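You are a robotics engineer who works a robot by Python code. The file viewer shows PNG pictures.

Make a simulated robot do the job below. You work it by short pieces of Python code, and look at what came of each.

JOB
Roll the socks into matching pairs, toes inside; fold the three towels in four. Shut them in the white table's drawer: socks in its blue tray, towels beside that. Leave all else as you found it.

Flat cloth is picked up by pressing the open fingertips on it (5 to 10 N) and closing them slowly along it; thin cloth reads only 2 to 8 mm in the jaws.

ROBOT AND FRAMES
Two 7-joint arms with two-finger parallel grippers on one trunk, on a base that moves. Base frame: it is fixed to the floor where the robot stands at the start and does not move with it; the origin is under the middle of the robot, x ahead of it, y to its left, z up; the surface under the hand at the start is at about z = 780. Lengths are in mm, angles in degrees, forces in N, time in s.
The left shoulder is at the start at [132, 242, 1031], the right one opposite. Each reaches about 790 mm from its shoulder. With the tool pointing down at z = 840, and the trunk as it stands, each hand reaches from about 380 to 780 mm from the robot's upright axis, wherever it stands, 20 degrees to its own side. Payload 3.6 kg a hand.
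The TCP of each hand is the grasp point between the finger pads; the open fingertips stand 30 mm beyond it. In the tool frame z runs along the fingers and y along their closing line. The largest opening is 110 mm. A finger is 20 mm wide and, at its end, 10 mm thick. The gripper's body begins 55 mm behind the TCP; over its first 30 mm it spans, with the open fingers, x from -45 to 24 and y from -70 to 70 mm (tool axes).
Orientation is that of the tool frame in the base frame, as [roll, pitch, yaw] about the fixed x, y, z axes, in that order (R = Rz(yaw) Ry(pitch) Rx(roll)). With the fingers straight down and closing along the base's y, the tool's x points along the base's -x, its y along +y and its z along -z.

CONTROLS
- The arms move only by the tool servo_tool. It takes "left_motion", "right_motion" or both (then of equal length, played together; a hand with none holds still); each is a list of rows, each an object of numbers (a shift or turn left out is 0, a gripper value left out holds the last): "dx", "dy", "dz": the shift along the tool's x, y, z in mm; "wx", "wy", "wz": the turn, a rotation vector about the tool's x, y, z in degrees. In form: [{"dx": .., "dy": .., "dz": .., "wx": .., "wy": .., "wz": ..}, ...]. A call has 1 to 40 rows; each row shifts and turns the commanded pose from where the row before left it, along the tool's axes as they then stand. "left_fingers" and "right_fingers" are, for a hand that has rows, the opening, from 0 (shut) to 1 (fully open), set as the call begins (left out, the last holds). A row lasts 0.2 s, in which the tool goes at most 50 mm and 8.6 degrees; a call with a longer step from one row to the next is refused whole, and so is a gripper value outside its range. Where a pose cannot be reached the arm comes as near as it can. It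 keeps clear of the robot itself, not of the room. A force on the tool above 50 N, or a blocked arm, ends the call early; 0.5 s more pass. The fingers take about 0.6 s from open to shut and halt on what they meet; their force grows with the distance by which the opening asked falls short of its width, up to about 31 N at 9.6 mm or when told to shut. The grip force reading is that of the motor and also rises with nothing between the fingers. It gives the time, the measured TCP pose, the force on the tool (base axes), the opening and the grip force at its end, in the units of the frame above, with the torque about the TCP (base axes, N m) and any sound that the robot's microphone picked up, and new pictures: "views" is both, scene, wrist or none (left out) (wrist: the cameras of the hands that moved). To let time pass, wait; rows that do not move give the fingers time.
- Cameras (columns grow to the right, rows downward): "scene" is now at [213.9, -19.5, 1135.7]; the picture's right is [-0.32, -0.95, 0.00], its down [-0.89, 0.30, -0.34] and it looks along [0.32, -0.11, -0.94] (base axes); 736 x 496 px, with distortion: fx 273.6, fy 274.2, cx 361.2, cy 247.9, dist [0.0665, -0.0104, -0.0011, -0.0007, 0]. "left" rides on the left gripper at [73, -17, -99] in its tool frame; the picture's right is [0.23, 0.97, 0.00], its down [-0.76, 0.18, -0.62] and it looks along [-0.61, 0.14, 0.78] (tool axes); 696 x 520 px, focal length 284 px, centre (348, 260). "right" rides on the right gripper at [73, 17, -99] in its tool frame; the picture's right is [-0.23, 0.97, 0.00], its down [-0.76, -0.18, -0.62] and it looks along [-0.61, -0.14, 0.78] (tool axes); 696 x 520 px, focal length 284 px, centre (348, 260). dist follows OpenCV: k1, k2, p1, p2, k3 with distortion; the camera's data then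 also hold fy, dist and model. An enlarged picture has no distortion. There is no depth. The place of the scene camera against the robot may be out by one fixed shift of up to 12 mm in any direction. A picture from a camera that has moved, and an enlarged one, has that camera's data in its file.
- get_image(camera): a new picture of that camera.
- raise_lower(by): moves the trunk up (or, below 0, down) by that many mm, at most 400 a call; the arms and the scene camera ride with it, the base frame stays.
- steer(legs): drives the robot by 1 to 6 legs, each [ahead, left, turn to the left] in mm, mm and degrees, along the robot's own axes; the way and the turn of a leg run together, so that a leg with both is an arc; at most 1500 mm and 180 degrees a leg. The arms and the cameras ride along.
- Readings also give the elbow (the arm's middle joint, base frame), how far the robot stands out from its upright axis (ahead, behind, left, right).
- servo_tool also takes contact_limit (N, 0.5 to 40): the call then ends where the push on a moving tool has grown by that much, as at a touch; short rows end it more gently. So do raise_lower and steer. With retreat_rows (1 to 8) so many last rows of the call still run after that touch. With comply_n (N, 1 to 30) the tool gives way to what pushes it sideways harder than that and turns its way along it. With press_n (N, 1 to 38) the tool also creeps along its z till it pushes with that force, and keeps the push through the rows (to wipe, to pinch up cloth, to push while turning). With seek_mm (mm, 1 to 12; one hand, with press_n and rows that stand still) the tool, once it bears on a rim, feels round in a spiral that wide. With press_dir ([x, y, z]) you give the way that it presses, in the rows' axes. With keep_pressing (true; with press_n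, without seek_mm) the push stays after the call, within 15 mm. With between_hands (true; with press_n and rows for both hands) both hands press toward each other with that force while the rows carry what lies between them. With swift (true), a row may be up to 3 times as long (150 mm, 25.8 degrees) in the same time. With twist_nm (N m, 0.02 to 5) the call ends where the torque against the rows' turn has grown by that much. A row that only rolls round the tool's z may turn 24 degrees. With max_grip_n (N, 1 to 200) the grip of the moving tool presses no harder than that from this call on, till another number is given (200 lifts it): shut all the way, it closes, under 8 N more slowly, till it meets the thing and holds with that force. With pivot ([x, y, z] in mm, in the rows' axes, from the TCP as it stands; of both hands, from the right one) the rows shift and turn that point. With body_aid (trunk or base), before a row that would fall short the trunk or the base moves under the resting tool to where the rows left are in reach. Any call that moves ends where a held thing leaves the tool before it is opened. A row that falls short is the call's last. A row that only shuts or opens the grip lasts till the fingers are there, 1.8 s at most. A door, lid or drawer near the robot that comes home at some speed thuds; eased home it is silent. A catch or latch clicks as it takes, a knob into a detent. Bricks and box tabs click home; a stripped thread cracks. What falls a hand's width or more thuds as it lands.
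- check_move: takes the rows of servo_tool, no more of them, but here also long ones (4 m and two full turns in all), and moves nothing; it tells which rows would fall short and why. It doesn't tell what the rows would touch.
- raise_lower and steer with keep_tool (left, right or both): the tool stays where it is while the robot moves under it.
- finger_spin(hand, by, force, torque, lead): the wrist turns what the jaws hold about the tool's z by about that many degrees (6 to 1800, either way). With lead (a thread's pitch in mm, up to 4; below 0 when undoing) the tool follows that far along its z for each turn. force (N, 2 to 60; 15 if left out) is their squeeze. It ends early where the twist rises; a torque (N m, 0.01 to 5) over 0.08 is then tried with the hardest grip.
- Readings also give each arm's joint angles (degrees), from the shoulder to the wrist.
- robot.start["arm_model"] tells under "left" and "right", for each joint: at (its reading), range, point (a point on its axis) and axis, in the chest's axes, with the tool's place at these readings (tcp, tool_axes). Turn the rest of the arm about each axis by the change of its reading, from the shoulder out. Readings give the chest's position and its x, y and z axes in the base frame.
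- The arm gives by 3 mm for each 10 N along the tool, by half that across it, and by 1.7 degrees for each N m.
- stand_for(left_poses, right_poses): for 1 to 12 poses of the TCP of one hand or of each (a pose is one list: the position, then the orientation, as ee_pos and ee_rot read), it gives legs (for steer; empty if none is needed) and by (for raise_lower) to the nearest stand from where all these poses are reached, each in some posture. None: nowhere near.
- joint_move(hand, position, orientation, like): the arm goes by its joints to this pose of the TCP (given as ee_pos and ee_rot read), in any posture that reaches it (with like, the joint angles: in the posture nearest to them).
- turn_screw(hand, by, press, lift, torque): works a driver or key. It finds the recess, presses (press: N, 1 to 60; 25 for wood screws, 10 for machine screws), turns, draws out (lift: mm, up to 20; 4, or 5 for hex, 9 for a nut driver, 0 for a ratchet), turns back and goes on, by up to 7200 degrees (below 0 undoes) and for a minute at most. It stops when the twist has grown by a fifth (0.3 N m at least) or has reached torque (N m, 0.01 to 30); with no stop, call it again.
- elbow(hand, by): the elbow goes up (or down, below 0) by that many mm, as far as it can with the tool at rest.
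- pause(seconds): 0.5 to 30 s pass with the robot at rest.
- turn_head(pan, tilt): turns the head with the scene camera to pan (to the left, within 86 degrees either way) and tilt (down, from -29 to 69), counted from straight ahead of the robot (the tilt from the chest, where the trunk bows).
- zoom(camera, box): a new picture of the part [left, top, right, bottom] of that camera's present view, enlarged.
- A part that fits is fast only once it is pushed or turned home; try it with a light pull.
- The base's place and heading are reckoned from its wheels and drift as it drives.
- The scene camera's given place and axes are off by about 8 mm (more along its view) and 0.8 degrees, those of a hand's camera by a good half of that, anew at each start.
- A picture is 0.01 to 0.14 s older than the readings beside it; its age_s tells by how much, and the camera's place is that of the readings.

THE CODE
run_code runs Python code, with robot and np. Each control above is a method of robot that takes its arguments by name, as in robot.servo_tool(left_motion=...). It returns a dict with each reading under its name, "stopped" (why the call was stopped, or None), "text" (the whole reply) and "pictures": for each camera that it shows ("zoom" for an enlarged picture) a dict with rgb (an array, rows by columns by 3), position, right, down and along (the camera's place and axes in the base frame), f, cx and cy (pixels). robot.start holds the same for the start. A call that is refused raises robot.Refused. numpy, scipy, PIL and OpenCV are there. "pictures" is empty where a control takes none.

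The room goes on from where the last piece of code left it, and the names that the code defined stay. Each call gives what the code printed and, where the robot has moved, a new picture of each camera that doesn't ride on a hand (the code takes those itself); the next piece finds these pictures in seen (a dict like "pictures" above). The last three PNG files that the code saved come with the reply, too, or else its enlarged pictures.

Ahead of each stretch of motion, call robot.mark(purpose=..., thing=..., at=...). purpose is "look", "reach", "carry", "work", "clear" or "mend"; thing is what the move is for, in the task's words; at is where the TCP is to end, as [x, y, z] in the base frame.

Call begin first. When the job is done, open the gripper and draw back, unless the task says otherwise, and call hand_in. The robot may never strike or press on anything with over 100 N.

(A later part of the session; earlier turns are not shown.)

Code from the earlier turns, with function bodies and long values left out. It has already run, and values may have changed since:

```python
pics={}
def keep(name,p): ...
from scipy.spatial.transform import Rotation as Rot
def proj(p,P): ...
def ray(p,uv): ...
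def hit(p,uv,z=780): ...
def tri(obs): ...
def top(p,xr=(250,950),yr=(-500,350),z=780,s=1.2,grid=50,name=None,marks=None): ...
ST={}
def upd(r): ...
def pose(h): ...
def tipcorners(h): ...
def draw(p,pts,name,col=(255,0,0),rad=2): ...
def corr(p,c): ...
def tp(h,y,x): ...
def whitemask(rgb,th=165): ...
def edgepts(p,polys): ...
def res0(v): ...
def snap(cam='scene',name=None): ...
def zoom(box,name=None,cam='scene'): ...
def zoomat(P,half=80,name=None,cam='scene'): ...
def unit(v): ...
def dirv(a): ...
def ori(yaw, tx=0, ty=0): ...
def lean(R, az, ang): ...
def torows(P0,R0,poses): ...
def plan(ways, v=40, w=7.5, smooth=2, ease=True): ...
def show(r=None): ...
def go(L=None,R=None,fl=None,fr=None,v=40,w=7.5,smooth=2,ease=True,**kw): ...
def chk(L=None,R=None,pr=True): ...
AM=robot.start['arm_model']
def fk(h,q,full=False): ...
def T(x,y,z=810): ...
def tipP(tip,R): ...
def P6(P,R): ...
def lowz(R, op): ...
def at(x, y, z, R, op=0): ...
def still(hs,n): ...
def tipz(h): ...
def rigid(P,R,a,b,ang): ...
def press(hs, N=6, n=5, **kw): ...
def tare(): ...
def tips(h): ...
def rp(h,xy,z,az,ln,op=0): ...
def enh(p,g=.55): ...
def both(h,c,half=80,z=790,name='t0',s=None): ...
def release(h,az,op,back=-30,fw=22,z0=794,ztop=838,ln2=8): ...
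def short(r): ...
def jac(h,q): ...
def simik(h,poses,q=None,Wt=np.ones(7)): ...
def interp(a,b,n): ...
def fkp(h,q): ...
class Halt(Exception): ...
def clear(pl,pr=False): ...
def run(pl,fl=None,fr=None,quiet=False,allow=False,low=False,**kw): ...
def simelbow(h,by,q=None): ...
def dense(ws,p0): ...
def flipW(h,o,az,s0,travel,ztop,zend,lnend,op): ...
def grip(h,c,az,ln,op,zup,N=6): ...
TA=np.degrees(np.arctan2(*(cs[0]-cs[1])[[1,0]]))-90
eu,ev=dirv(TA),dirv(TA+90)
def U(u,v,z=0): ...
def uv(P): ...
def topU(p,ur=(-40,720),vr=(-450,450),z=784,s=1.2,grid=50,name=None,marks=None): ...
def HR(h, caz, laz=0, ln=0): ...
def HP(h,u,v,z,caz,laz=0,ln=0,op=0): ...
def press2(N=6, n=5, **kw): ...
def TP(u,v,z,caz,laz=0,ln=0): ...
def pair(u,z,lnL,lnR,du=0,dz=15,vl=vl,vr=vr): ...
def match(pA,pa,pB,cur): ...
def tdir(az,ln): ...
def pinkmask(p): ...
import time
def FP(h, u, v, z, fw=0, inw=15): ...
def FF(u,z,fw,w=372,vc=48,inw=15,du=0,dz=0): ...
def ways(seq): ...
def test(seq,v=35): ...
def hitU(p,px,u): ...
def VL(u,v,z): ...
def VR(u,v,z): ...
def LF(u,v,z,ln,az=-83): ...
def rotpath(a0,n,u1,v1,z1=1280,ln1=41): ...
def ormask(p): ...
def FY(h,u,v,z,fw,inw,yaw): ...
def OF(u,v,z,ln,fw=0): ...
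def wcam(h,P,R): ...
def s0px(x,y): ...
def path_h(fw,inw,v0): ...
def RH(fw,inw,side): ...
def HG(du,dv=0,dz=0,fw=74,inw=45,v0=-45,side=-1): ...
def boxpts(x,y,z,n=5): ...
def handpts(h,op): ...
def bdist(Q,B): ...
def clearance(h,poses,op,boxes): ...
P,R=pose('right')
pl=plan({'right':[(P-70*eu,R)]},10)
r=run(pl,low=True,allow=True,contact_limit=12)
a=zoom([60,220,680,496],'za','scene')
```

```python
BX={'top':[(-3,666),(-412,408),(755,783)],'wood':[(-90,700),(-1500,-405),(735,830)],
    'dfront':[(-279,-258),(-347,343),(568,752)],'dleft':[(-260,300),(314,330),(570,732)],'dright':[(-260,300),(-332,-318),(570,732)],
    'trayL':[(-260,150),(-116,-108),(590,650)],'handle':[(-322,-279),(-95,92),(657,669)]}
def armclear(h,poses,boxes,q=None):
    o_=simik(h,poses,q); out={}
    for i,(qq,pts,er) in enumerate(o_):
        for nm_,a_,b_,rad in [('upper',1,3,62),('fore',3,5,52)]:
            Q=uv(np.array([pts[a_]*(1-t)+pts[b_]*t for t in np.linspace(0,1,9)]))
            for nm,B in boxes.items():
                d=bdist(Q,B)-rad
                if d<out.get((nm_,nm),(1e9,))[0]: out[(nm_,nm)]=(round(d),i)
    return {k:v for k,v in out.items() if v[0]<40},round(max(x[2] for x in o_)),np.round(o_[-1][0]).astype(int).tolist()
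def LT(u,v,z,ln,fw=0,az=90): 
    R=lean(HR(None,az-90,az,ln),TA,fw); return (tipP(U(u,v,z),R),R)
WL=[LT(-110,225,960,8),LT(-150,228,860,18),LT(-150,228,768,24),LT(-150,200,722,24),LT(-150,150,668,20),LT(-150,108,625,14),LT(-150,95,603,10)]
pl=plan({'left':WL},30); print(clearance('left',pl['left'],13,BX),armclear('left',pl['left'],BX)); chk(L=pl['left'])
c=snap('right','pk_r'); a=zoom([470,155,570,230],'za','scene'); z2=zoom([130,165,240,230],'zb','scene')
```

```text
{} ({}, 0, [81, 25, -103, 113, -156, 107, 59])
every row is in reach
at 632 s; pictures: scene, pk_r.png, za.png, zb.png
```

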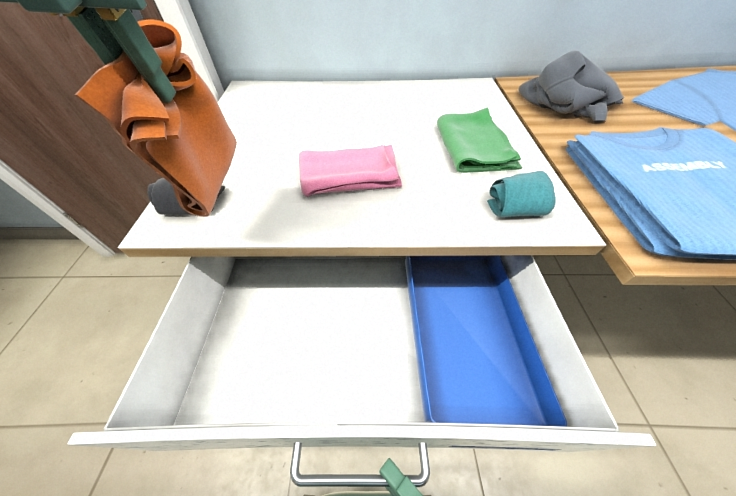

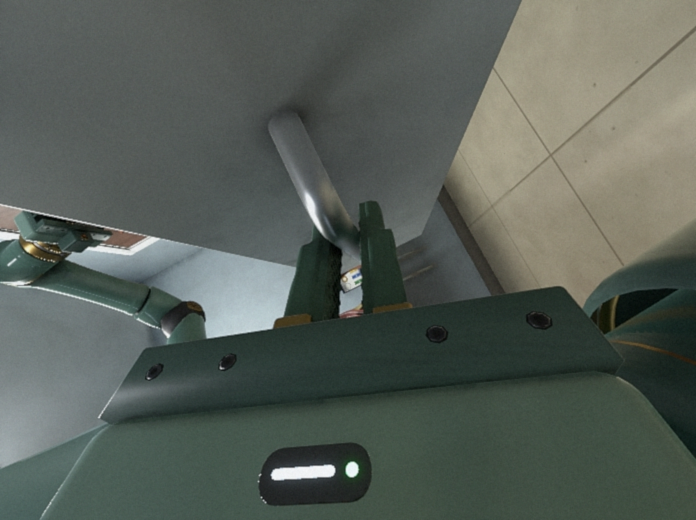

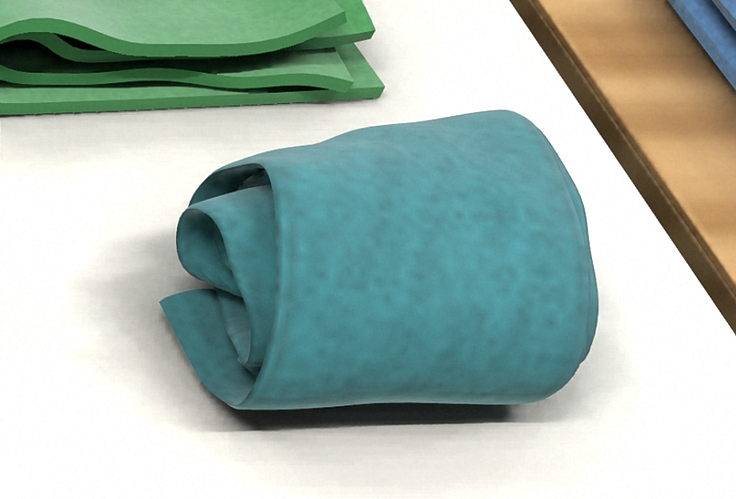

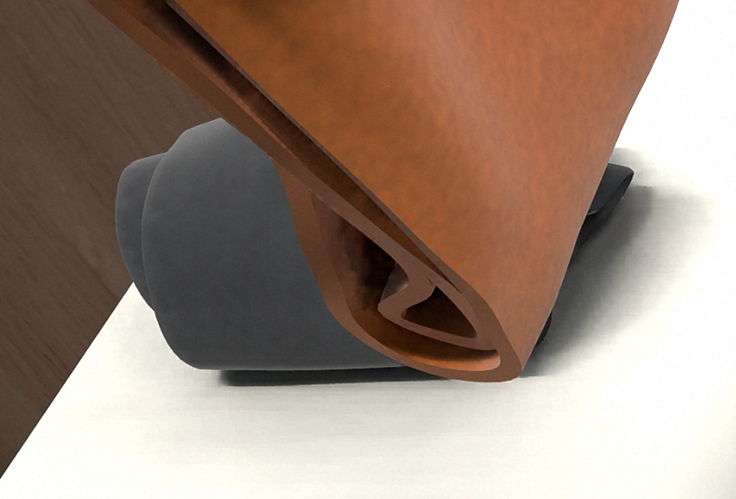

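```python
P,R=pose('right')
WR=[(P+R.apply([0,0,-32]),R),(P+R.apply([0,0,-45])+U(0,-50,40)-U(0,0,0),RH(68,52,-1)),TP(-345,-150,800,-20,70,55),TP(-250,-200,850,-35,60,30),TP(-60,-270,890,-70,20,15),TP(60,-305,885,-85,5,15)]
pl=plan({'right':WR},[14,25,36,40,44,40]); print(len(pl['right']),clearance('right',pl['right'][3:],38,BX),armclear('right',pl['right'],BX)); chk(R=pl['right'])
print([np.round(x[0]).astype(int).tolist() for x in simik('right',pl['right'])[::3]])
```

```text
23 {('fing', 'handle'): (6, 0)} ({}, 103, [-19, 147, 21, 101, -69, 52, 105])
right hand would fall short: row 7, 8, 9, 10, 11, 12, 13, 14, 15, 16, 17, 18, 19, 20, 21, 22, 23 (row 7: joint 4 at its end (1 is at the shoulder); short by 4.0 mm and 1.0 degrees; another posture of the arm reaches the last pose; with body_aid the robot looks for a place from which the rows are in reach)
[[-29, 33, -42, 123, -141, -15, 59], [-34, 46, -40, 130, -138, -19, 64], [-44, 66, -30, 142, -128, -18, 60], [-55, 107, -23, 144, -102, -45, 50], [-9, 147, -29, 144, -119, -38, 122], [5, 147, -14, 144, -145, -13, 172], [2, 145, 11, 133, -72, 39, 107], [-15, 147, 19, 106, -69, 50, 105]]
at 632 s; pictures: scene
```

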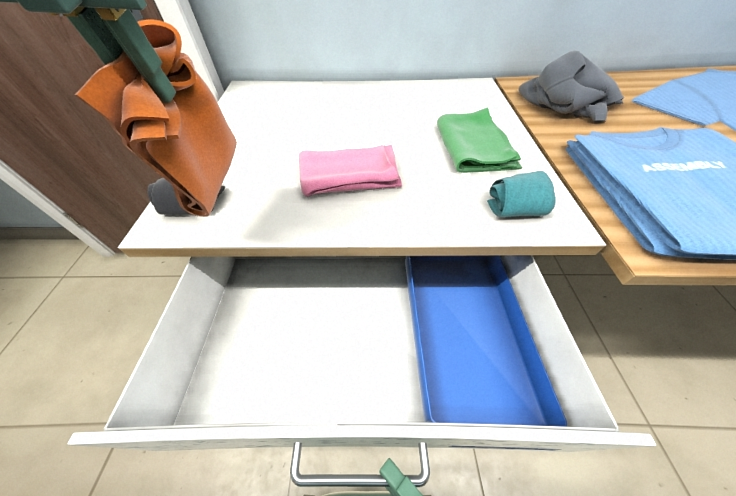

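```python
WR=[(P+R.apply([0,0,-32]),R),TP(-352,-115,690,10,64,78),TP(-350,-255,775,72,80,80),TP(-255,-300,850,76,76,60),TP(-90,-305,880,82,50,28),TP(55,-305,885,88,0,18)]
pl=plan({'right':WR},[14,28,40,40,44,40]); print(len(pl['right']),clearance('right',pl['right'][4:],38,BX),armclear('right',pl['right'],BX)); r=chk(R=pl['right'])
print([np.round(x[0]).astype(int).tolist() for x in simik('right',pl['right'])[::3]])
```

```text
30 {('fing', 'handle'): (4, 0), ('body', 'dfront'): (19, 12), ('cam', 'dfront'): (22, 5)} ({}, 30, [-11, 147, -3, 111, -164, -19, 63])
right hand would fall short: row 26, 27, 28, 29, 30 (row 26: joint 2, 5 at its end (1 is at the shoulder); short by 29.0 mm and 6.0 degrees; another posture of the arm reaches the last pose; with body_aid the robot looks for a place from which the rows are in reach)
[[-29, 33, -42, 123, -141, -15, 59], [-31, 42, -43, 125, -143, -21, 59], [-30, 52, -42, 128, -151, -24, 53], [-33, 63, -38, 131, -157, -25, 45], [-48, 80, -22, 132, -151, -41, 34], [-52, 114, -32, 131, -119, -73, 5], [-29, 138, -52, 137, -109, -83, 3], [8, 146, -49, 140, -128, -53, 28], [13, 146, -23, 136, -163, -26, 67], [-3, 147, -8, 121, -164, -19, 64]]
at 632 s; pictures: scene
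```

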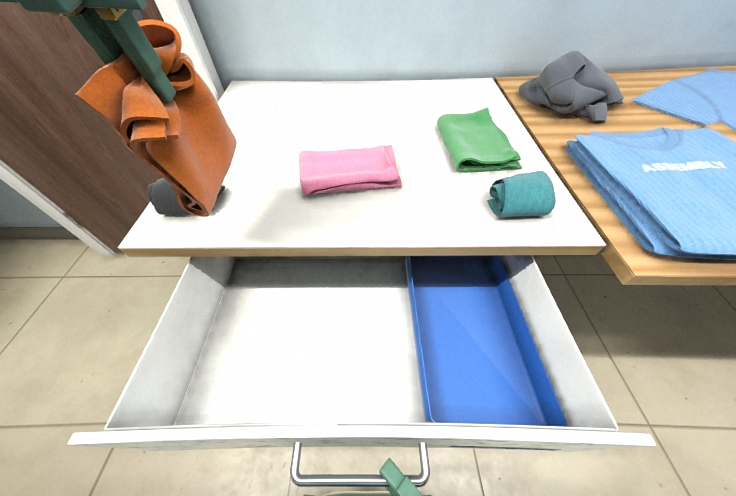

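```python
rng=np.random.default_rng(0); lo_,hi_=np.array(AM['right']['range']).T
def ev_(W,pr=False):
    pl=plan({'right':W},[14,32,40,44,44,40],w=8.2); o_=simik('right',pl['right']); Q=np.array([x[0] for x in o_])
    err=max(x[2] for x in o_); marg=np.minimum(Q-lo_,hi_-Q).min(); return err,marg,len(Q),o_[-1],pl
best=[]
base=np.array([[-345,-90,735,15,58,85],[-315,-70,812,45,50,92],[-130,-110,835,45,38,85],[0,-220,875,60,25,55]],float)
t0=time.time()
for it in range(60):
    X=base+(rng.normal(size=base.shape)*[8,25,8,15,8,6] if it else 0)
    W=[(P+R.apply([0,0,-32]),R)]+[TP(*x) for x in X]+[TP(55,-305,885,88,0,18)]
    err,marg,N,last,pl=ev_(W); best.append((round(err,1),round(marg),N,np.round(last[0]).astype(int).tolist(),round(last[1][3][2]),X))
    if time.time()-t0>40: break
best.sort(key=lambda b:(b[0],-b[1]))
for b_ in best[:6]: print(b_[:5],np.round(b_[5]).tolist())
```

```text
(np.float64(12.6), 0, 37, [92, 54, -58, 106, -150, 123, -85], 992) [[-337.0, -81.0, 725.0, 8.0, 60.0, 85.0], [-331.0, -44.0, 826.0, 67.0, 42.0, 95.0], [-147.0, -68.0, 819.0, 51.0, 47.0, 93.0], [3.0, -256.0, 874.0, 56.0, 28.0, 61.0]]
(np.float64(19.0), 0, 32, [92, 54, -57, 106, -150, 123, -85], 992) [[-356.0, -82.0, 746.0, 10.0, 48.0, 76.0], [-320.0, -31.0, 810.0, 29.0, 45.0, 89.0], [-128.0, -127.0, 828.0, 42.0, 42.0, 89.0], [4.0, -231.0, 861.0, 48.0, 27.0, 47.0]]
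(np.float64(20.8), 0, 33, [93, 54, -59, 106, -149, 122, -84], 996) [[-342.0, -121.0, 726.0, 36.0, 60.0, 86.0], [-315.0, -61.0, 803.0, 30.0, 60.0, 93.0], [-123.0, -125.0, 846.0, 50.0, 42.0, 88.0], [-6.0, -267.0, 866.0, 84.0, 35.0, 53.0]]
(np.float64(21.8), 0, 35, [97, 55, -64, 106, -145, 117, -81], 1008) [[-353.0, -105.0, 739.0, 14.0, 53.0, 70.0], [-310.0, -62.0, 798.0, 54.0, 50.0, 94.0], [-122.0, -128.0, 841.0, 55.0, 44.0, 95.0], [5.0, -234.0, 889.0, 43.0, 21.0, 49.0]]
(np.float64(21.9), 0, 32, [98, 55, -65, 106, -144, 117, -80], 1009) [[-339.0, -69.0, 736.0, -6.0, 57.0, 80.0], [-326.0, -64.0, 807.0, 30.0, 42.0, 94.0], [-127.0, -77.0, 835.0, 61.0, 49.0, 92.0], [-19.0, -189.0, 878.0, 66.0, 28.0, 57.0]]
(np.float64(24.4), 0, 34, [84, 50, -46, 106, -162, 133, -94], 964) [[-338.0, -88.0, 729.0, 1.0, 54.0, 86.0], [-323.0, -75.0, 811.0, 53.0, 52.0, 94.0], [-135.0, -113.0, 841.0, 67.0, 28.0, 94.0], [11.0, -200.0, 877.0, 55.0, 37.0, 67.0]]
at 632 s; pictures: none, as the robot has not moved
```

```python
def fk(h,q):
    P_,RR,pts,J=jac(h,np.asarray(q,float)); return P_,Rot.from_matrix(RR),pts
def jpath(h,q0,q1,boxes,op,n=25):
    poses=[]; out={}
    for i,t in enumerate(np.linspace(0,1,n)):
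        P_,R_,pts=fk(h,np.asarray(q0)*(1-t)+np.asarray(q1)*t); poses.append((P_,R_))
        for nm_,a_,b_,rad in [('upper',1,3,62),('fore',3,5,52)]:
            Q=uv(np.array([pts[a_]*(1-s)+pts[b_]*s for s in np.linspace(0,1,9)]))
            for nm,B in boxes.items():
                d=bdist(Q,B)-rad
                if d<min(40,out.get((nm_,nm),(1e9,))[0]): out[(nm_,nm)]=(round(d),i)
    out.update(clearance(h,poses,op,boxes)); return out,poses
BXo=dict(BX); BXo['teal']=[(60,160),(-375,-245),(780,835)]
F=TP(55,-305,885,88,0,18)
qF=simik('right',[F]*6,q=[112,55,-85,106,-120,105,-65])[-1][0]; print(np.round(qF))
for C in [TP(-345,-110,790,20,58,88),TP(-330,-60,805,35,50,92),TP(-350,-200,790,50,72,88)]:
    W=[(P+R.apply([0,0,-32]),R),TP(-350,-100,710,-8,55,82),C]
    pl=plan({'right':W},[14,30,34]); o_=simik('right',pl['right']); qC=o_[-1][0]
    out,poses=jpath('right',qC,qF,BXo,38)
    print(np.round(qC),round(max(x[2] for x in o_)),clearance('right',pl['right'][4:],38,BX),out,chk(R=pl['right'],pr=False)['text'][:100])
    print('   ',[np.round(uv(a_+b_.apply([0,0,30]))).astype(int).tolist() for a_,b_ in poses[::4]])
```

```text
[ 115.   58.  -88.  106. -129.  102.  -71.]
[ -52.   60.  -23.  144. -160.  -30.   29.] 0 {('fing', 'handle'): (5, 0)} {('fore', 'dfront'): (-41, 9), ('fore', 'dright'): (-5, 9), ('fing', 'top'): (-14, 18), ('fing', 'dfront'): (-10, 7), ('fing', 'trayL'): (-4, 10), ('fing', 'handle'): (16, 6), ('fing', 'teal'): (-15, 21), ('body', 'top'): (-14, 17), ('body', 'dfront'): (-10, 9), ('body', 'dright'): (18, 14), ('body', 'teal'): (-2, 19), ('wrist', 'dfront'): (-10, 8), ('wrist', 'dright'): (0, 9), ('cam', 'dfront'): (3, 7)} right hand would fall short: row 11, 12, 13 (row 11: the arm would meet the robot's body; short by 1
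    [[-345, -110, 790], [-278, -104, 711], [-198, -110, 659], [-109, -137, 645], [-24, -184, 678], [38, -246, 762], [55, -305, 885]]
[ -43.   45.  -37.  144. -163.  -22.   -5.] 0 {('fing', 'handle'): (5, 0)} {('fore', 'dfront'): (-44, 9), ('fore', 'dright'): (6, 10), ('fing', 'top'): (-14, 20), ('fing', 'dfront'): (-10, 8), ('fing', 'trayL'): (-2, 14), ('fing', 'handle'): (12, 7), ('fing', 'teal'): (-12, 21), ('body', 'top'): (-14, 17), ('body', 'dfront'): (-10, 9), ('body', 'trayL'): (8, 9), ('body', 'handle'): (3, 8), ('body', 'teal'): (-4, 19), ('wrist', 'dfront'): (-10, 9), ('cam', 'dfront'): (8, 8)} right hand would fall short: row 10, 11, 12, 13, 14, 15, 16 (row 10: the arm would meet the robot's 
    [[-330, -60, 805], [-286, -32, 734], [-222, -32, 675], [-135, -70, 647], [-39, -142, 672], [34, -228, 757], [55, -305, 885]]
[ -61.  111.  -24.  136. -117.  -75.    6.] 0 {('fing', 'handle'): (6, 0)} {('fore', 'dfront'): (37, 10), ('fore', 'wood'): (-10, 16), ('fing', 'top'): (-13, 20), ('fing', 'dfront'): (-10, 7), ('fing', 'dright'): (-7, 6), ('fing', 'teal'): (-13, 22), ('body', 'top'): (-12, 17), ('body', 'wood'): (-23, 15), ('body', 'dfront'): (-10, 8), ('body', 'dright'): (-7, 12), ('body', 'teal'): (4, 19), ('wrist', 'wood'): (-14, 16), ('wrist', 'dfront'): (9, 9), ('wrist', 'dright'): (28, 11), ('cam', 'dfront'): (26, 8)} every row is in reach
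    [[-350, -200, 790], [-278, -243, 705], [-193, -286, 656], [-106, -307, 643], [-26, -307, 674], [35, -302, 756], [55, -305, 885]]
at 632 s; pictures: scene
```

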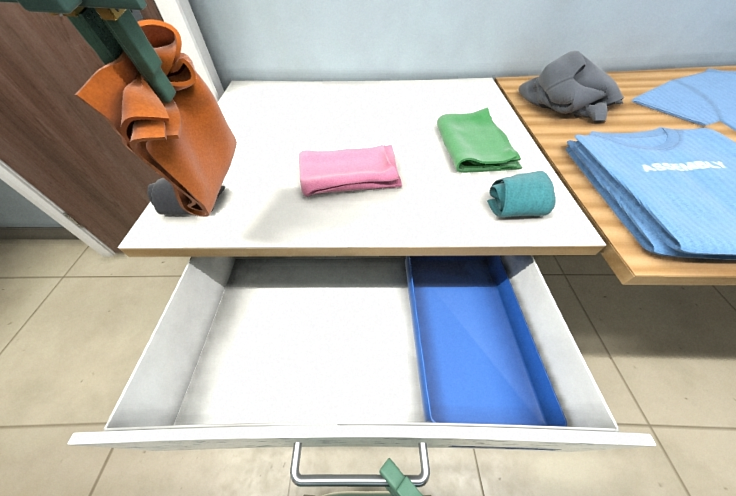

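```python
robot.mark(purpose='clear',thing="white table's drawer",at=[float(x) for x in pose('right')[0]-130*eu])
run(still(['right'],2),fr=42,low=True,quiet=True)
r=upd(robot.steer(legs=[[-130,0,0]])); print(r['stopped'],ST['robot x, y, heading'],uv(np.r_[ST['robot x, y, heading'][:2],0])); show()
p=snap('scene','pk_s')
print(uv(tips('right')),uv(tips('left')))
```

```text
None [-339.7, 15.4, -9.0] [-673.77917367  -13.52436914    0.        ]
L [248.0, 150.1, 1048.3] [-179.6, -9.7, -11.8] F [-1.5, 1.6, -5.8] open 12.5 g 29.5 q [134, 44, -88, 96, -122, 127, 6]
R [-127.7, -60.3, 663.5] [-102.2, 10.9, -55.6] F [0.0, -0.2, 0.0] open 41.9 g 0.0 q [-28, 32, -42, 123, -141, -14, 58]
[-431.95775834  -32.79853141  657.27463325] [-110.55631489  214.47490655 1018.72961655]
at 635 s; pictures: scene, pk_s.png
```

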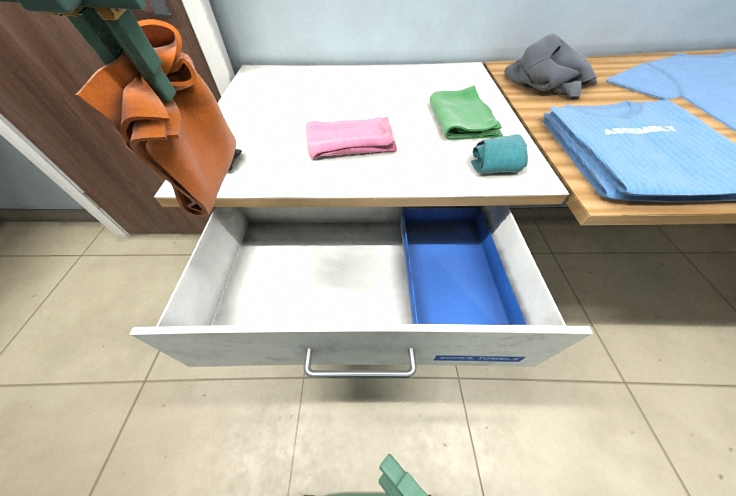

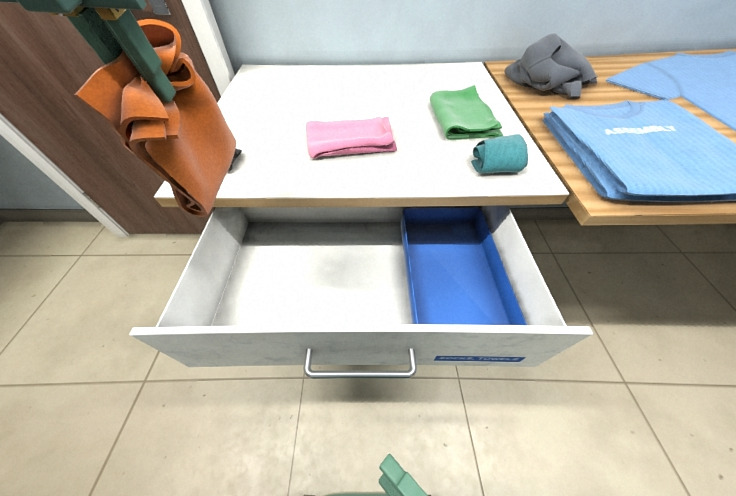

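```python
print('corners',[np.round(uv(hit(p,px,782)),1) for px in [(568,195),(242,66),(483,62)]],'front',[np.round(uv(hit(p,px,750))) for px in [(133,327),(588,326)]],'floor back',[np.round(uv(hit(p,px,590))) for px in [(248,223),(400,223),(213,324)]])
P,R=pose('right'); best=[]
base=np.array([[-385,-85,735,-5,52,82],[-320,-110,815,35,45,84],[-190,-170,850,55,40,62]],float)
Fh=TP(-80,-235,890,85,20,22)
def ev2(W):
    pl=plan({'right':W},[30,40,44,40],w=8.2); o_=simik('right',pl['right']); Q=np.array([x[0] for x in o_])
    return max(x[2] for x in o_),np.minimum(Q-lo_,hi_-Q).min(),len(Q),o_[-1],pl
t0=time.time()
for it in range(80):
    X=base+(rng.normal(size=base.shape)*[8,25,8,15,10,7] if it else 0)
    err,marg,N,last,pl=ev2([TP(*x) for x in X]+[Fh]); best.append((round(err,1),round(marg),N,np.round(last[0]).astype(int).tolist(),round(last[1][3][2]),X))
    if time.time()-t0>40: break
best.sort(key=lambda b:(round(b[0]),-b[1],b[2]))
for b_ in best[:6]:
    pl=ev2([TP(*x) for x in b_[5]]+[Fh])[4]
    print(b_[:5],np.round(b_[5]).tolist(),clearance('right',pl['right'],42,BX),armclear('right',pl['right'],BX)[0],chk(R=pl['right'],pr=False)['text'][:110])
```

```text
corners [array([  -6.4, -407.4,  782. ]), array([649. , 406.8, 782. ]), array([ 660.7, -412.2,  782. ])] front [array([-262.,  339.,  750.]), array([-259., -342.,  750.])] floor back [array([104., 319., 590.]), array([ 103., -110.,  590.]), array([-192.,  315.,  590.])]
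(np.float64(8.1), 0, 24, [-22, 141, 35, 111, -86, 51, -44], 1211) [[-396.0, -89.0, 750.0, -12.0, 46.0, 80.0], [-322.0, -124.0, 820.0, 40.0, 57.0, 88.0], [-189.0, -223.0, 852.0, 45.0, 51.0, 63.0]] {} {} right hand would fall short: row 8 (row 8: joint 4 at its end (1 is at the shoulder); short by 21.0 mm and 8.0
(np.float64(10.8), 0, 25, [98, 51, -65, 111, -139, 110, -64], 1006) [[-395.0, -118.0, 735.0, -11.0, 43.0, 85.0], [-310.0, -112.0, 816.0, 27.0, 38.0, 98.0], [-200.0, -174.0, 846.0, 53.0, 50.0, 69.0]] {} {} right hand would fall short: row 13, 14, 15, 16, 17, 18, 19, 20, 21, 22, 23, 24 (row 13: joint 4 at its end (1
(np.float64(15.0), 0, 29, [96, 51, -63, 111, -141, 111, -65], 1001) [[-387.0, -62.0, 729.0, -5.0, 70.0, 85.0], [-318.0, -122.0, 807.0, 61.0, 43.0, 97.0], [-195.0, -139.0, 848.0, 61.0, 52.0, 65.0]] {} {} right hand would fall short: row 19, 20, 21, 22, 23, 24, 25, 26, 27, 28, 29 (row 19: joint 4 at its end (1 is 
(np.float64(16.8), 0, 24, [95, 51, -62, 111, -142, 113, -66], 997) [[-376.0, -77.0, 740.0, -13.0, 55.0, 69.0], [-311.0, -118.0, 794.0, 51.0, 62.0, 78.0], [-180.0, -189.0, 832.0, 50.0, 43.0, 63.0]] {('fing', 'dfront'): (25, 11), ('body', 'dfront'): (16, 12)} {} right hand would fall short: row 5, 6 (row 5: joint 4 at its end (1 is at the shoulder); short by 17.0 mm and 
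(np.float64(18.0), 0, 28, [100, 52, -68, 111, -137, 108, -63], 1013) [[-385.0, -132.0, 746.0, 11.0, 64.0, 78.0], [-318.0, -134.0, 827.0, 17.0, 40.0, 94.0], [-170.0, -172.0, 847.0, 17.0, 57.0, 64.0]] {('body', 'dfront'): (29, 13)} {} right hand would fall short: row 10, 11, 13 (row 10: joint 4 at its end (1 is at the shoulder); short by 14.0 
(np.float64(19.1), 0, 24, [97, 51, -64, 111, -140, 110, -65], 1004) [[-394.0, -81.0, 734.0, 3.0, 58.0, 85.0], [-328.0, -100.0, 822.0, 27.0, 65.0, 82.0], [-195.0, -163.0, 848.0, 34.0, 40.0, 73.0]] {} {} right hand would fall short: row 9, 10, 11, 13 (row 9: joint 4 at its end (1 is at the shoulder); short by 28.
at 635 s; pictures: scene
```

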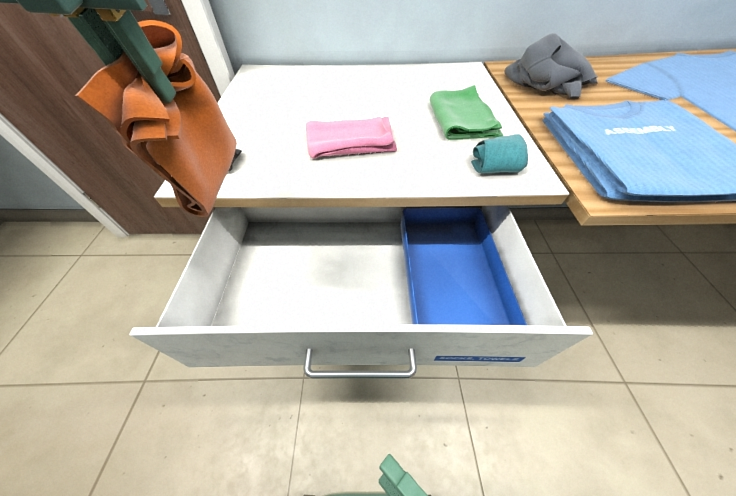

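```python
def WP(wu,wv,wz,cz,az,ln):
    R_=HR(None,cz,az,ln); return (U(wu,wv,wz)+R_.apply([0,0,190]),R_)
base=np.array([[-485,-185,765,5,58,88],[-370,-170,835,50,52,86],[-285,-195,925,62,45,62]],float); best=[]
t0=time.time()
for it in range(70):
    X=base+(rng.normal(size=base.shape)*[8,15,6,12,8,6] if it else 0)
    err,marg,N,last,pl=ev2([WP(*x) for x in X]+[Fh]); best.append((round(err,1),round(marg),N,np.round(last[0]).astype(int).tolist(),round(last[1][3][2]),X))
    if time.time()-t0>40: break
best.sort(key=lambda b:(round(b[0]/2),-b[1],b[2]))
for b_ in best[:8]:
    pl=ev2([WP(*x) for x in b_[5]]+[Fh])[4]
    print(b_[:5],np.round(b_[5]).tolist(),clearance('right',pl['right'],42,BX),armclear('right',pl['right'],BX)[0],chk(R=pl['right'],pr=False)['text'][:130])
```

```text
(np.float64(0.0), 3, 27, [87, 47, -51, 111, -152, 122, -74], 968) [[-490.0, -168.0, 759.0, 3.0, 58.0, 90.0], [-358.0, -170.0, 838.0, 49.0, 39.0, 93.0], [-279.0, -177.0, 919.0, 64.0, 60.0, 75.0]] {('fing', 'dfront'): (19, 9), ('body', 'dfront'): (5, 11)} {} every row is in reach
(np.float64(0.0), 1, 23, [101, 52, -69, 111, -136, 107, -62], 1016) [[-479.0, -201.0, 756.0, 7.0, 68.0, 82.0], [-377.0, -134.0, 835.0, 46.0, 72.0, 84.0], [-294.0, -194.0, 918.0, 43.0, 53.0, 59.0]] {('body', 'dfront'): (11, 10)} {} every row is in reach
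(np.float64(0.0), 1, 23, [97, 51, -64, 111, -140, 111, -65], 1003) [[-476.0, -166.0, 769.0, 9.0, 53.0, 90.0], [-358.0, -168.0, 839.0, 50.0, 56.0, 80.0], [-295.0, -210.0, 913.0, 72.0, 64.0, 61.0]] {('fing', 'dfront'): (9, 9), ('body', 'dfront'): (0, 11)} {} every row is in reach
(np.float64(0.0), 1, 24, [107, 53, -77, 111, -131, 101, -59], 1034) [[-472.0, -200.0, 759.0, 27.0, 62.0, 82.0], [-369.0, -149.0, 830.0, 53.0, 72.0, 85.0], [-298.0, -201.0, 923.0, 56.0, 59.0, 63.0]] {('fing', 'dfront'): (25, 11), ('body', 'dfront'): (6, 12)} {} every row is in reach
(np.float64(0.0), 1, 25, [86, 47, -50, 111, -153, 123, -75], 964) [[-493.0, -203.0, 762.0, 9.0, 42.0, 97.0], [-378.0, -138.0, 826.0, 60.0, 57.0, 85.0], [-296.0, -202.0, 933.0, 72.0, 52.0, 71.0]] {('fing', 'dfront'): (25, 10), ('body', 'dfront'): (-1, 12)} {} every row is in reach
(np.float64(0.0), 1, 25, [91, 49, -56, 111, -146, 117, -70], 982) [[-470.0, -201.0, 777.0, 13.0, 62.0, 84.0], [-363.0, -142.0, 841.0, 55.0, 53.0, 90.0], [-284.0, -198.0, 930.0, 58.0, 52.0, 75.0]] {('fing', 'dfront'): (20, 9), ('body', 'dfront'): (6, 11)} {} every row is in reach
(np.float64(0.0), 1, 25, [84, 45, -47, 111, -156, 126, -77], 956) [[-502.0, -183.0, 769.0, 11.0, 79.0, 86.0], [-380.0, -143.0, 844.0, 41.0, 52.0, 83.0], [-281.0, -200.0, 930.0, 74.0, 61.0, 60.0]] {('fing', 'dfront'): (25, 11), ('body', 'dfront'): (9, 12)} {} right hand would fall short: row 4, 5, 6 (row 4: the arm would meet the robot's body; short by 16.0 mm and 7.0 degrees; another po
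(np.float64(0.0), 1, 26, [97, 51, -64, 111, -140, 111, -65], 1003) [[-470.0, -189.0, 763.0, 1.0, 52.0, 83.0], [-362.0, -151.0, 830.0, 74.0, 65.0, 84.0], [-298.0, -210.0, 924.0, 59.0, 59.0, 54.0]] {('fing', 'dfront'): (3, 10), ('body', 'dfront'): (-7, 12)} {} every row is in reach
at 635 s; pictures: scene
```

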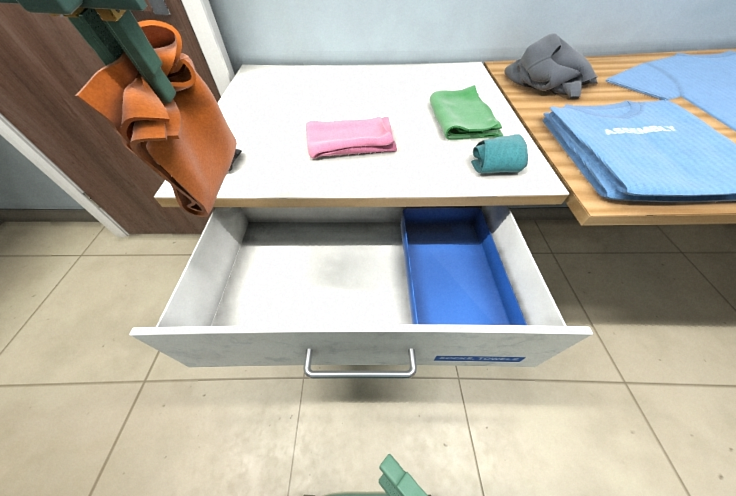

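```python
WR=[WP(-479,-201,760,7,68,85),WP(-380,-140,860,46,72,88),WP(-294,-194,930,48,55,62),Fh]
L0=pose('left')
WL=[L0,LT(-125,222,980,6),LT(-148,228,870,17),LT(-150,228,772,24)]
pl=plan({'left':WL,'right':WR},[30,38,40,36],w=8.0)
print(len(pl['left']),clearance('right',pl['right'],42,BX),armclear('right',pl['right'],BX),clearance('left',pl['left'],13,BX)); r=chk(L=pl['left'],R=pl['right'])
if 'every row' in r['text']:
    robot.mark(purpose='carry',thing='orange towel',at=[float(x) for x in LT(-150,95,603,10)[0]])
    run(pl,low=True)
    a=zoom([170,190,400,345],'za','scene'); b=snap('left','pk_l')
```

```text
24 {} ({}, 0, [107, 53, -77, 111, -131, 101, -59]) {}
every row is in reach
  L [213.8 157.3 800.2] err [-0.5  0.3  0.8] 0.2 F [-2.7, 1.7, -6.2] open 12.2 g 28.6 q [112, 36, -106, 106, -141, 122, 28] elb 1043.9
  R [ 199.3 -301.2  918. ] err [-0.1  0.1  0.2] 0.3 F [-0.4, -0.8, 1.6] open 41.9 g 0.0 q [99, 52, -67, 111, -137, 108, -63] elb 1012.0
at 641 s; pictures: scene, za.png, pk_l.png
```

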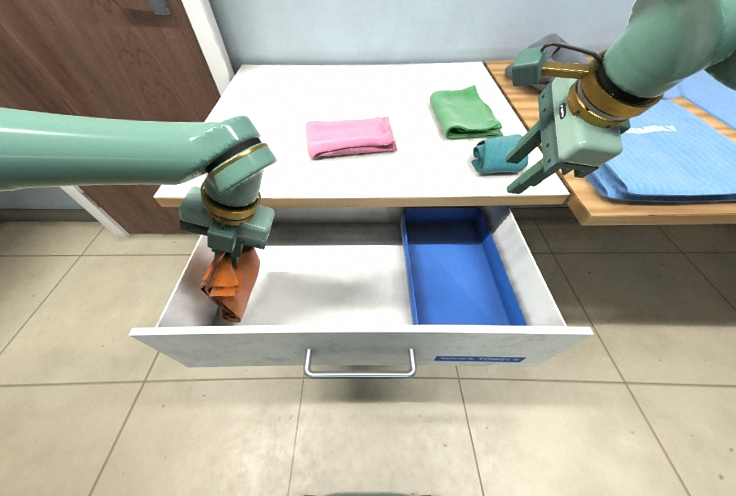

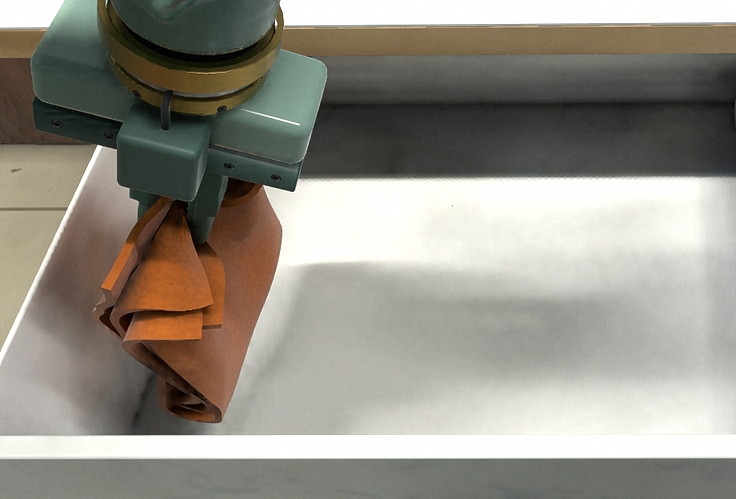

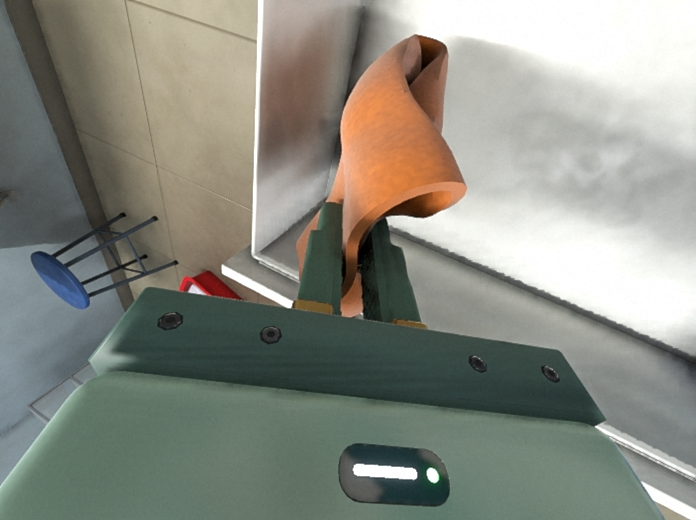

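```python
def hitV(p,px,v):
    d=ray(p,px)[0]; o=np.asarray(p['position']); t=(v-uv(o)[1])/(d@ev); return uv(o+d*t)
z2=zoom([240,0,696,340],'zb','left')
print('front top',[np.round(uv(hit(b,px,750))) for px in [(258,261),(600,425),(690,462)]])
for z in (580,590,600): print(z,'floor front',[np.round(uv(hit(b,px,z))) for px in [(392,229),(560,300),(690,357)]],'left',[np.round(uv(hit(b,px,z))) for px in [(361,15),(350,85)]])
print('left top',[np.round(uv(hit(b,px,730))) for px in [(263,10),(256,250)]])
X,e=tri([(pics['za'],(190,420)),(b,(312,290))]); print(uv(X),e)
```

```text
front top [array([-236.,  302.,  750.]), array([-229.,   41.,  750.]), array([-223.,   -6.,  750.])]
580 floor front [array([-253.,  227.,  580.]), array([-250.,   20.,  580.]), array([-251., -113.,  580.])] left [array([-61., 326., 580.]), array([-117.,  323.,  580.])]
590 floor front [array([-247.,  226.,  590.]), array([-245.,   26.,  590.]), array([-246., -104.,  590.])] left [array([-62., 322., 590.]), array([-116.,  319.,  590.])]
600 floor front [array([-242.,  225.,  600.]), array([-240.,   31.,  600.]), array([-240.,  -94.,  600.])] left [array([-62., 318., 600.]), array([-115.,  315.,  600.])]
left top [array([-78., 322., 730.]), array([-245.,  319.,  730.])]
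[-243.70059903  232.41508512  732.49969735] [array([-49.9,  -4.4]), array([28.1,  2.5])]
at 641 s; pictures: zb.png
```

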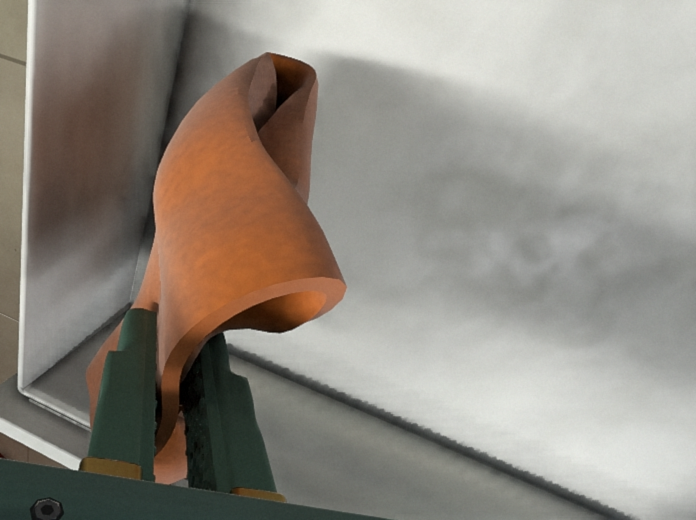

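```python
WL=[LT(-150,205,735,24),LT(-150,160,685,21),LT(-150,120,640,15),LT(-150,104,615,11)]
pl=plan({'left':WL},20); r=chk(L=pl['left'])
run(pl,low=True)
a=zoom([190,190,400,345],'za','scene'); b=snap('left','pk_l')
```

```text
every row is in reach
  L [194.7  40.7 643.7] err [-0.6 -0.3 -0.7] 0.5 F [-2.1, 1.6, -5.0] open 11.8 g 27.8 q [87, 20, -99, 87, -145, 102, 40] elb 921.0
at 644 s; pictures: scene, za.png, pk_l.png
```

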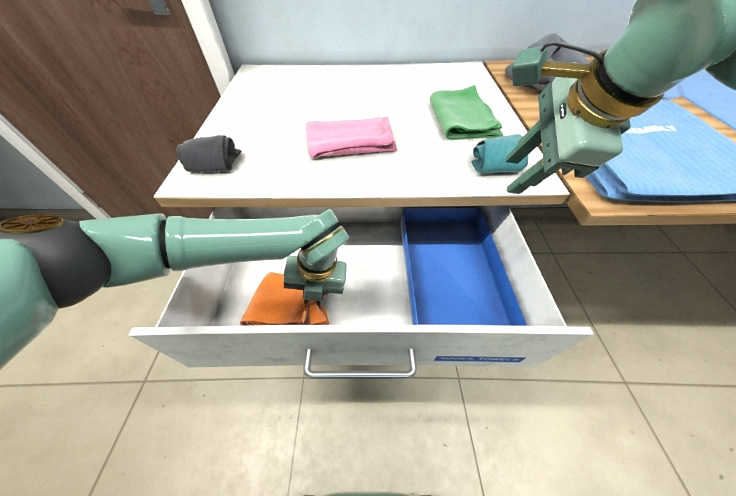

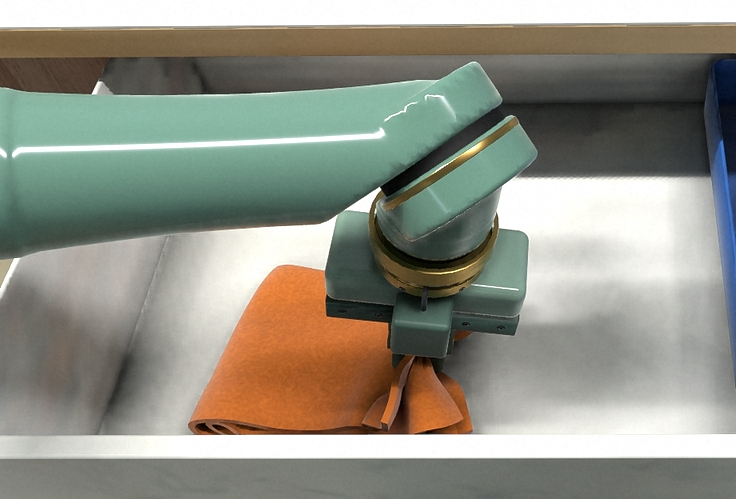

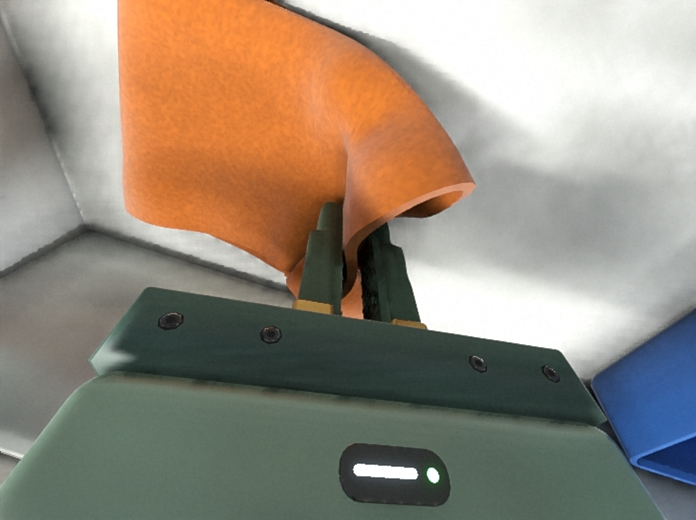

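```python
print(hitV(b,(82,225),316),hitU(b,(82,225),-247))
WL=[LT(-150,90,616,11),LT(-150,66,620,10),LT(-150,50,634,8),LT(-150,62,690,4),LT(-150,110,760,0)]
robot.mark(purpose='clear',thing='orange towel',at=[float(x) for x in WL[-1][0]])
go(L=WL,fl=45,v=[6,11,14,26,32],low=True)
a=zoom([190,210,400,345],'za','scene'); b=snap('left','pk_l')
```

```text
[-245.77043109  316.          588.16481501] [-247.          317.58024762  587.02019369]
  L [196.6  54.3 790.3] err [-0.6  1.7  0.3] 0.7 F [-1.6, 1.3, -4.7] open 45.0 g 0.0 q [98, 33, -86, 105, -134, 109, 36] elb 985.0
at 647 s; pictures: scene, za.png, pk_l.png
```

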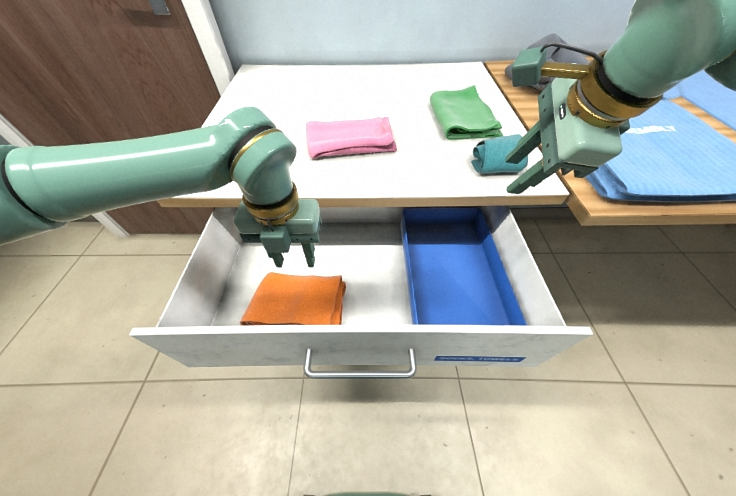

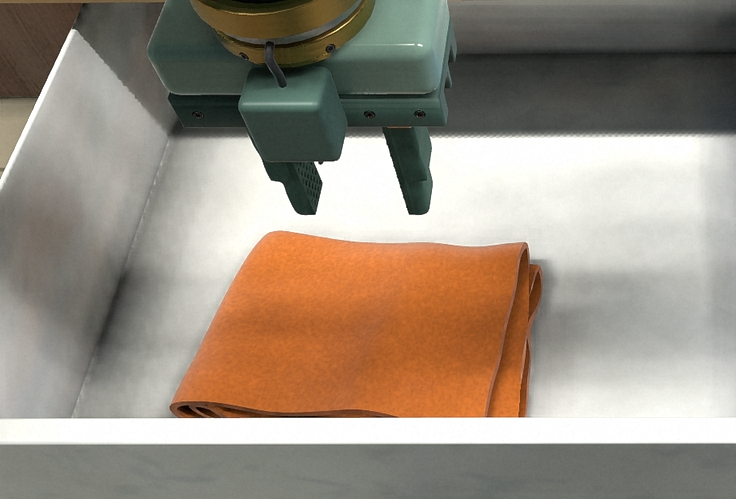

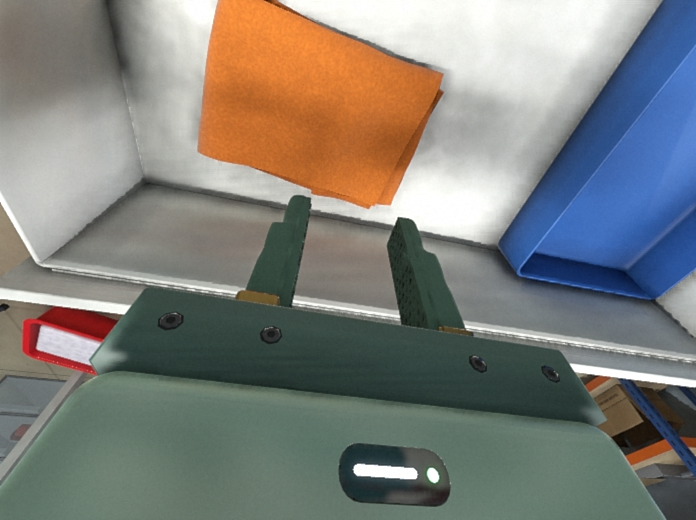

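```python
topU(b,ur=(-270,-40),vr=(-130,330),z=605,s=2.2,grid=20,name='t0')
robot.mark(purpose='clear',thing='orange towel',at=[float(x) for x in TP(-235,270,945,0,0,12)[0]])
go(L=[TP(-165,150,850,0,0,2),TP(-235,270,945,0,0,12)],v=36,low=True)
robot.mark(purpose='reach',thing='grey socks',at=[float(x) for x in U(120,340,815)])
r=upd(robot.steer(legs=[[105,58,30]])); print(r['stopped'],ST['robot x, y, heading'],uv(np.r_[ST['robot x, y, heading'][:2],0]))
r=upd(robot.turn_head(pan=-38,tilt=52))
p=snap('scene','pk_s'); show(); print(uv(tips('right')),uv(tips('left')),uv(p['position']))
```

```text
L [133.4 224.7 974.8] err [ 0.4 -0.5  0.5] 0.2 F [-1.4, 1.2, -5.0] open 45.0 g 0.1 q [122, 69, -77, 132, -123, 126, 20] elb 1073.0
None [-240.0, 87.8, 21.6] [-587.10633051   74.05227305    0.        ]
L [57.9, 505.9, 974.9] [-179.7, -11.9, 21.3] F [-2.1, 0.2, -4.9] open 45.0 g 0.1 q [122, 69, -77, 132, -124, 126, 20]
R [382.1, 86.9, 918.1] [159.9, -9.3, 107.7] F [0.2, -1.0, 1.4] open 41.9 g 0.1 q [99, 52, -67, 111, -137, 108, -63]
[ 34.06069922 182.55242992 890.29748407] [-355.53167527  538.12637004  945.54513284] [-366.07116989  139.23072851 1158.44022448]
at 653 s; pictures: scene, t0.png, pk_s.png
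```

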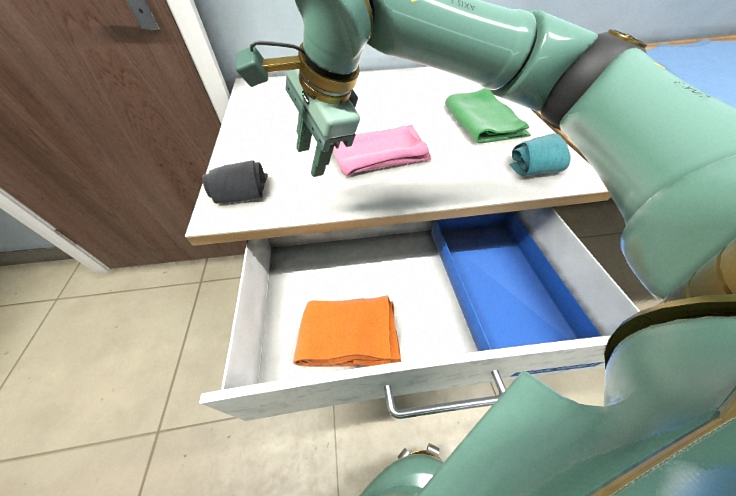

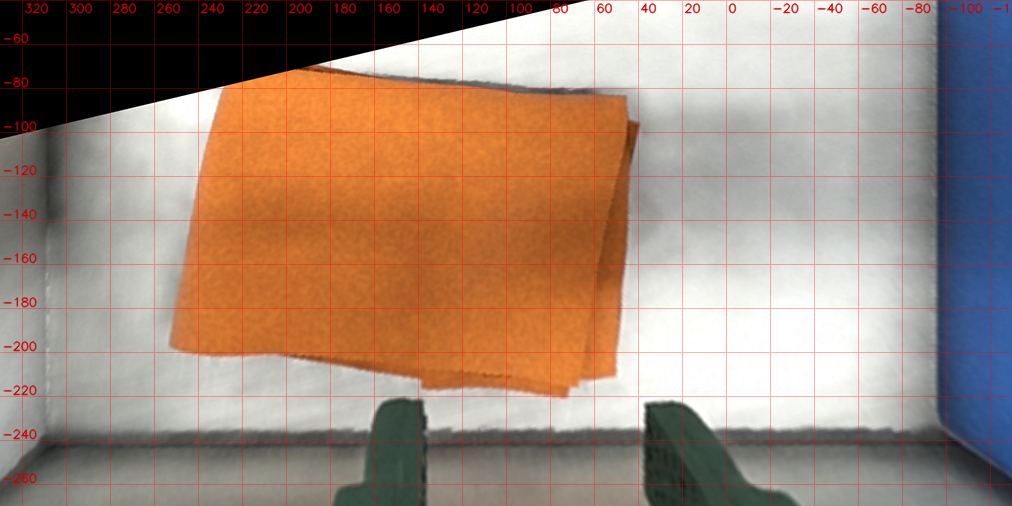

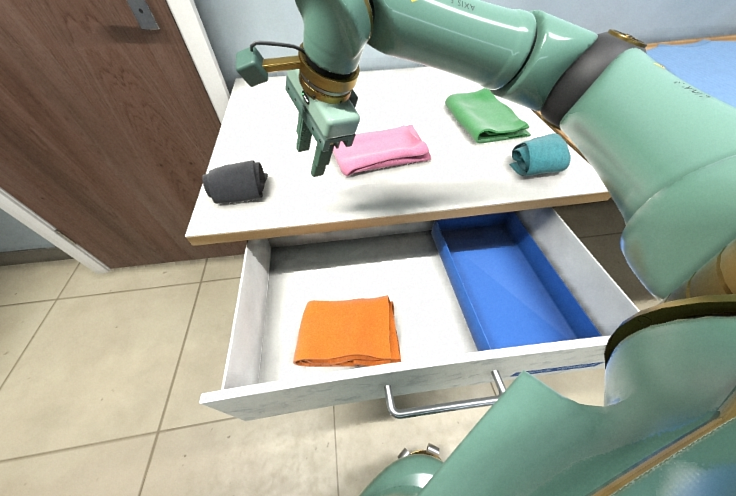

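```python
print('head',[np.round(uv(hit(p,px,782)),1) for px in [(186,236),(400,215),(608,192),(236,80)]])
c=snap('right','pk_r'); a=zoom([185,140,295,215],'za','scene')
```

```text
head [array([ -7.2, 413.7, 782. ]), array([ -4.2,  24.9, 782. ]), array([-1.000e-01, -3.832e+02,  7.820e+02]), array([645.5, 420.6, 782. ])]
at 653 s; pictures: pk_r.png, za.png
```

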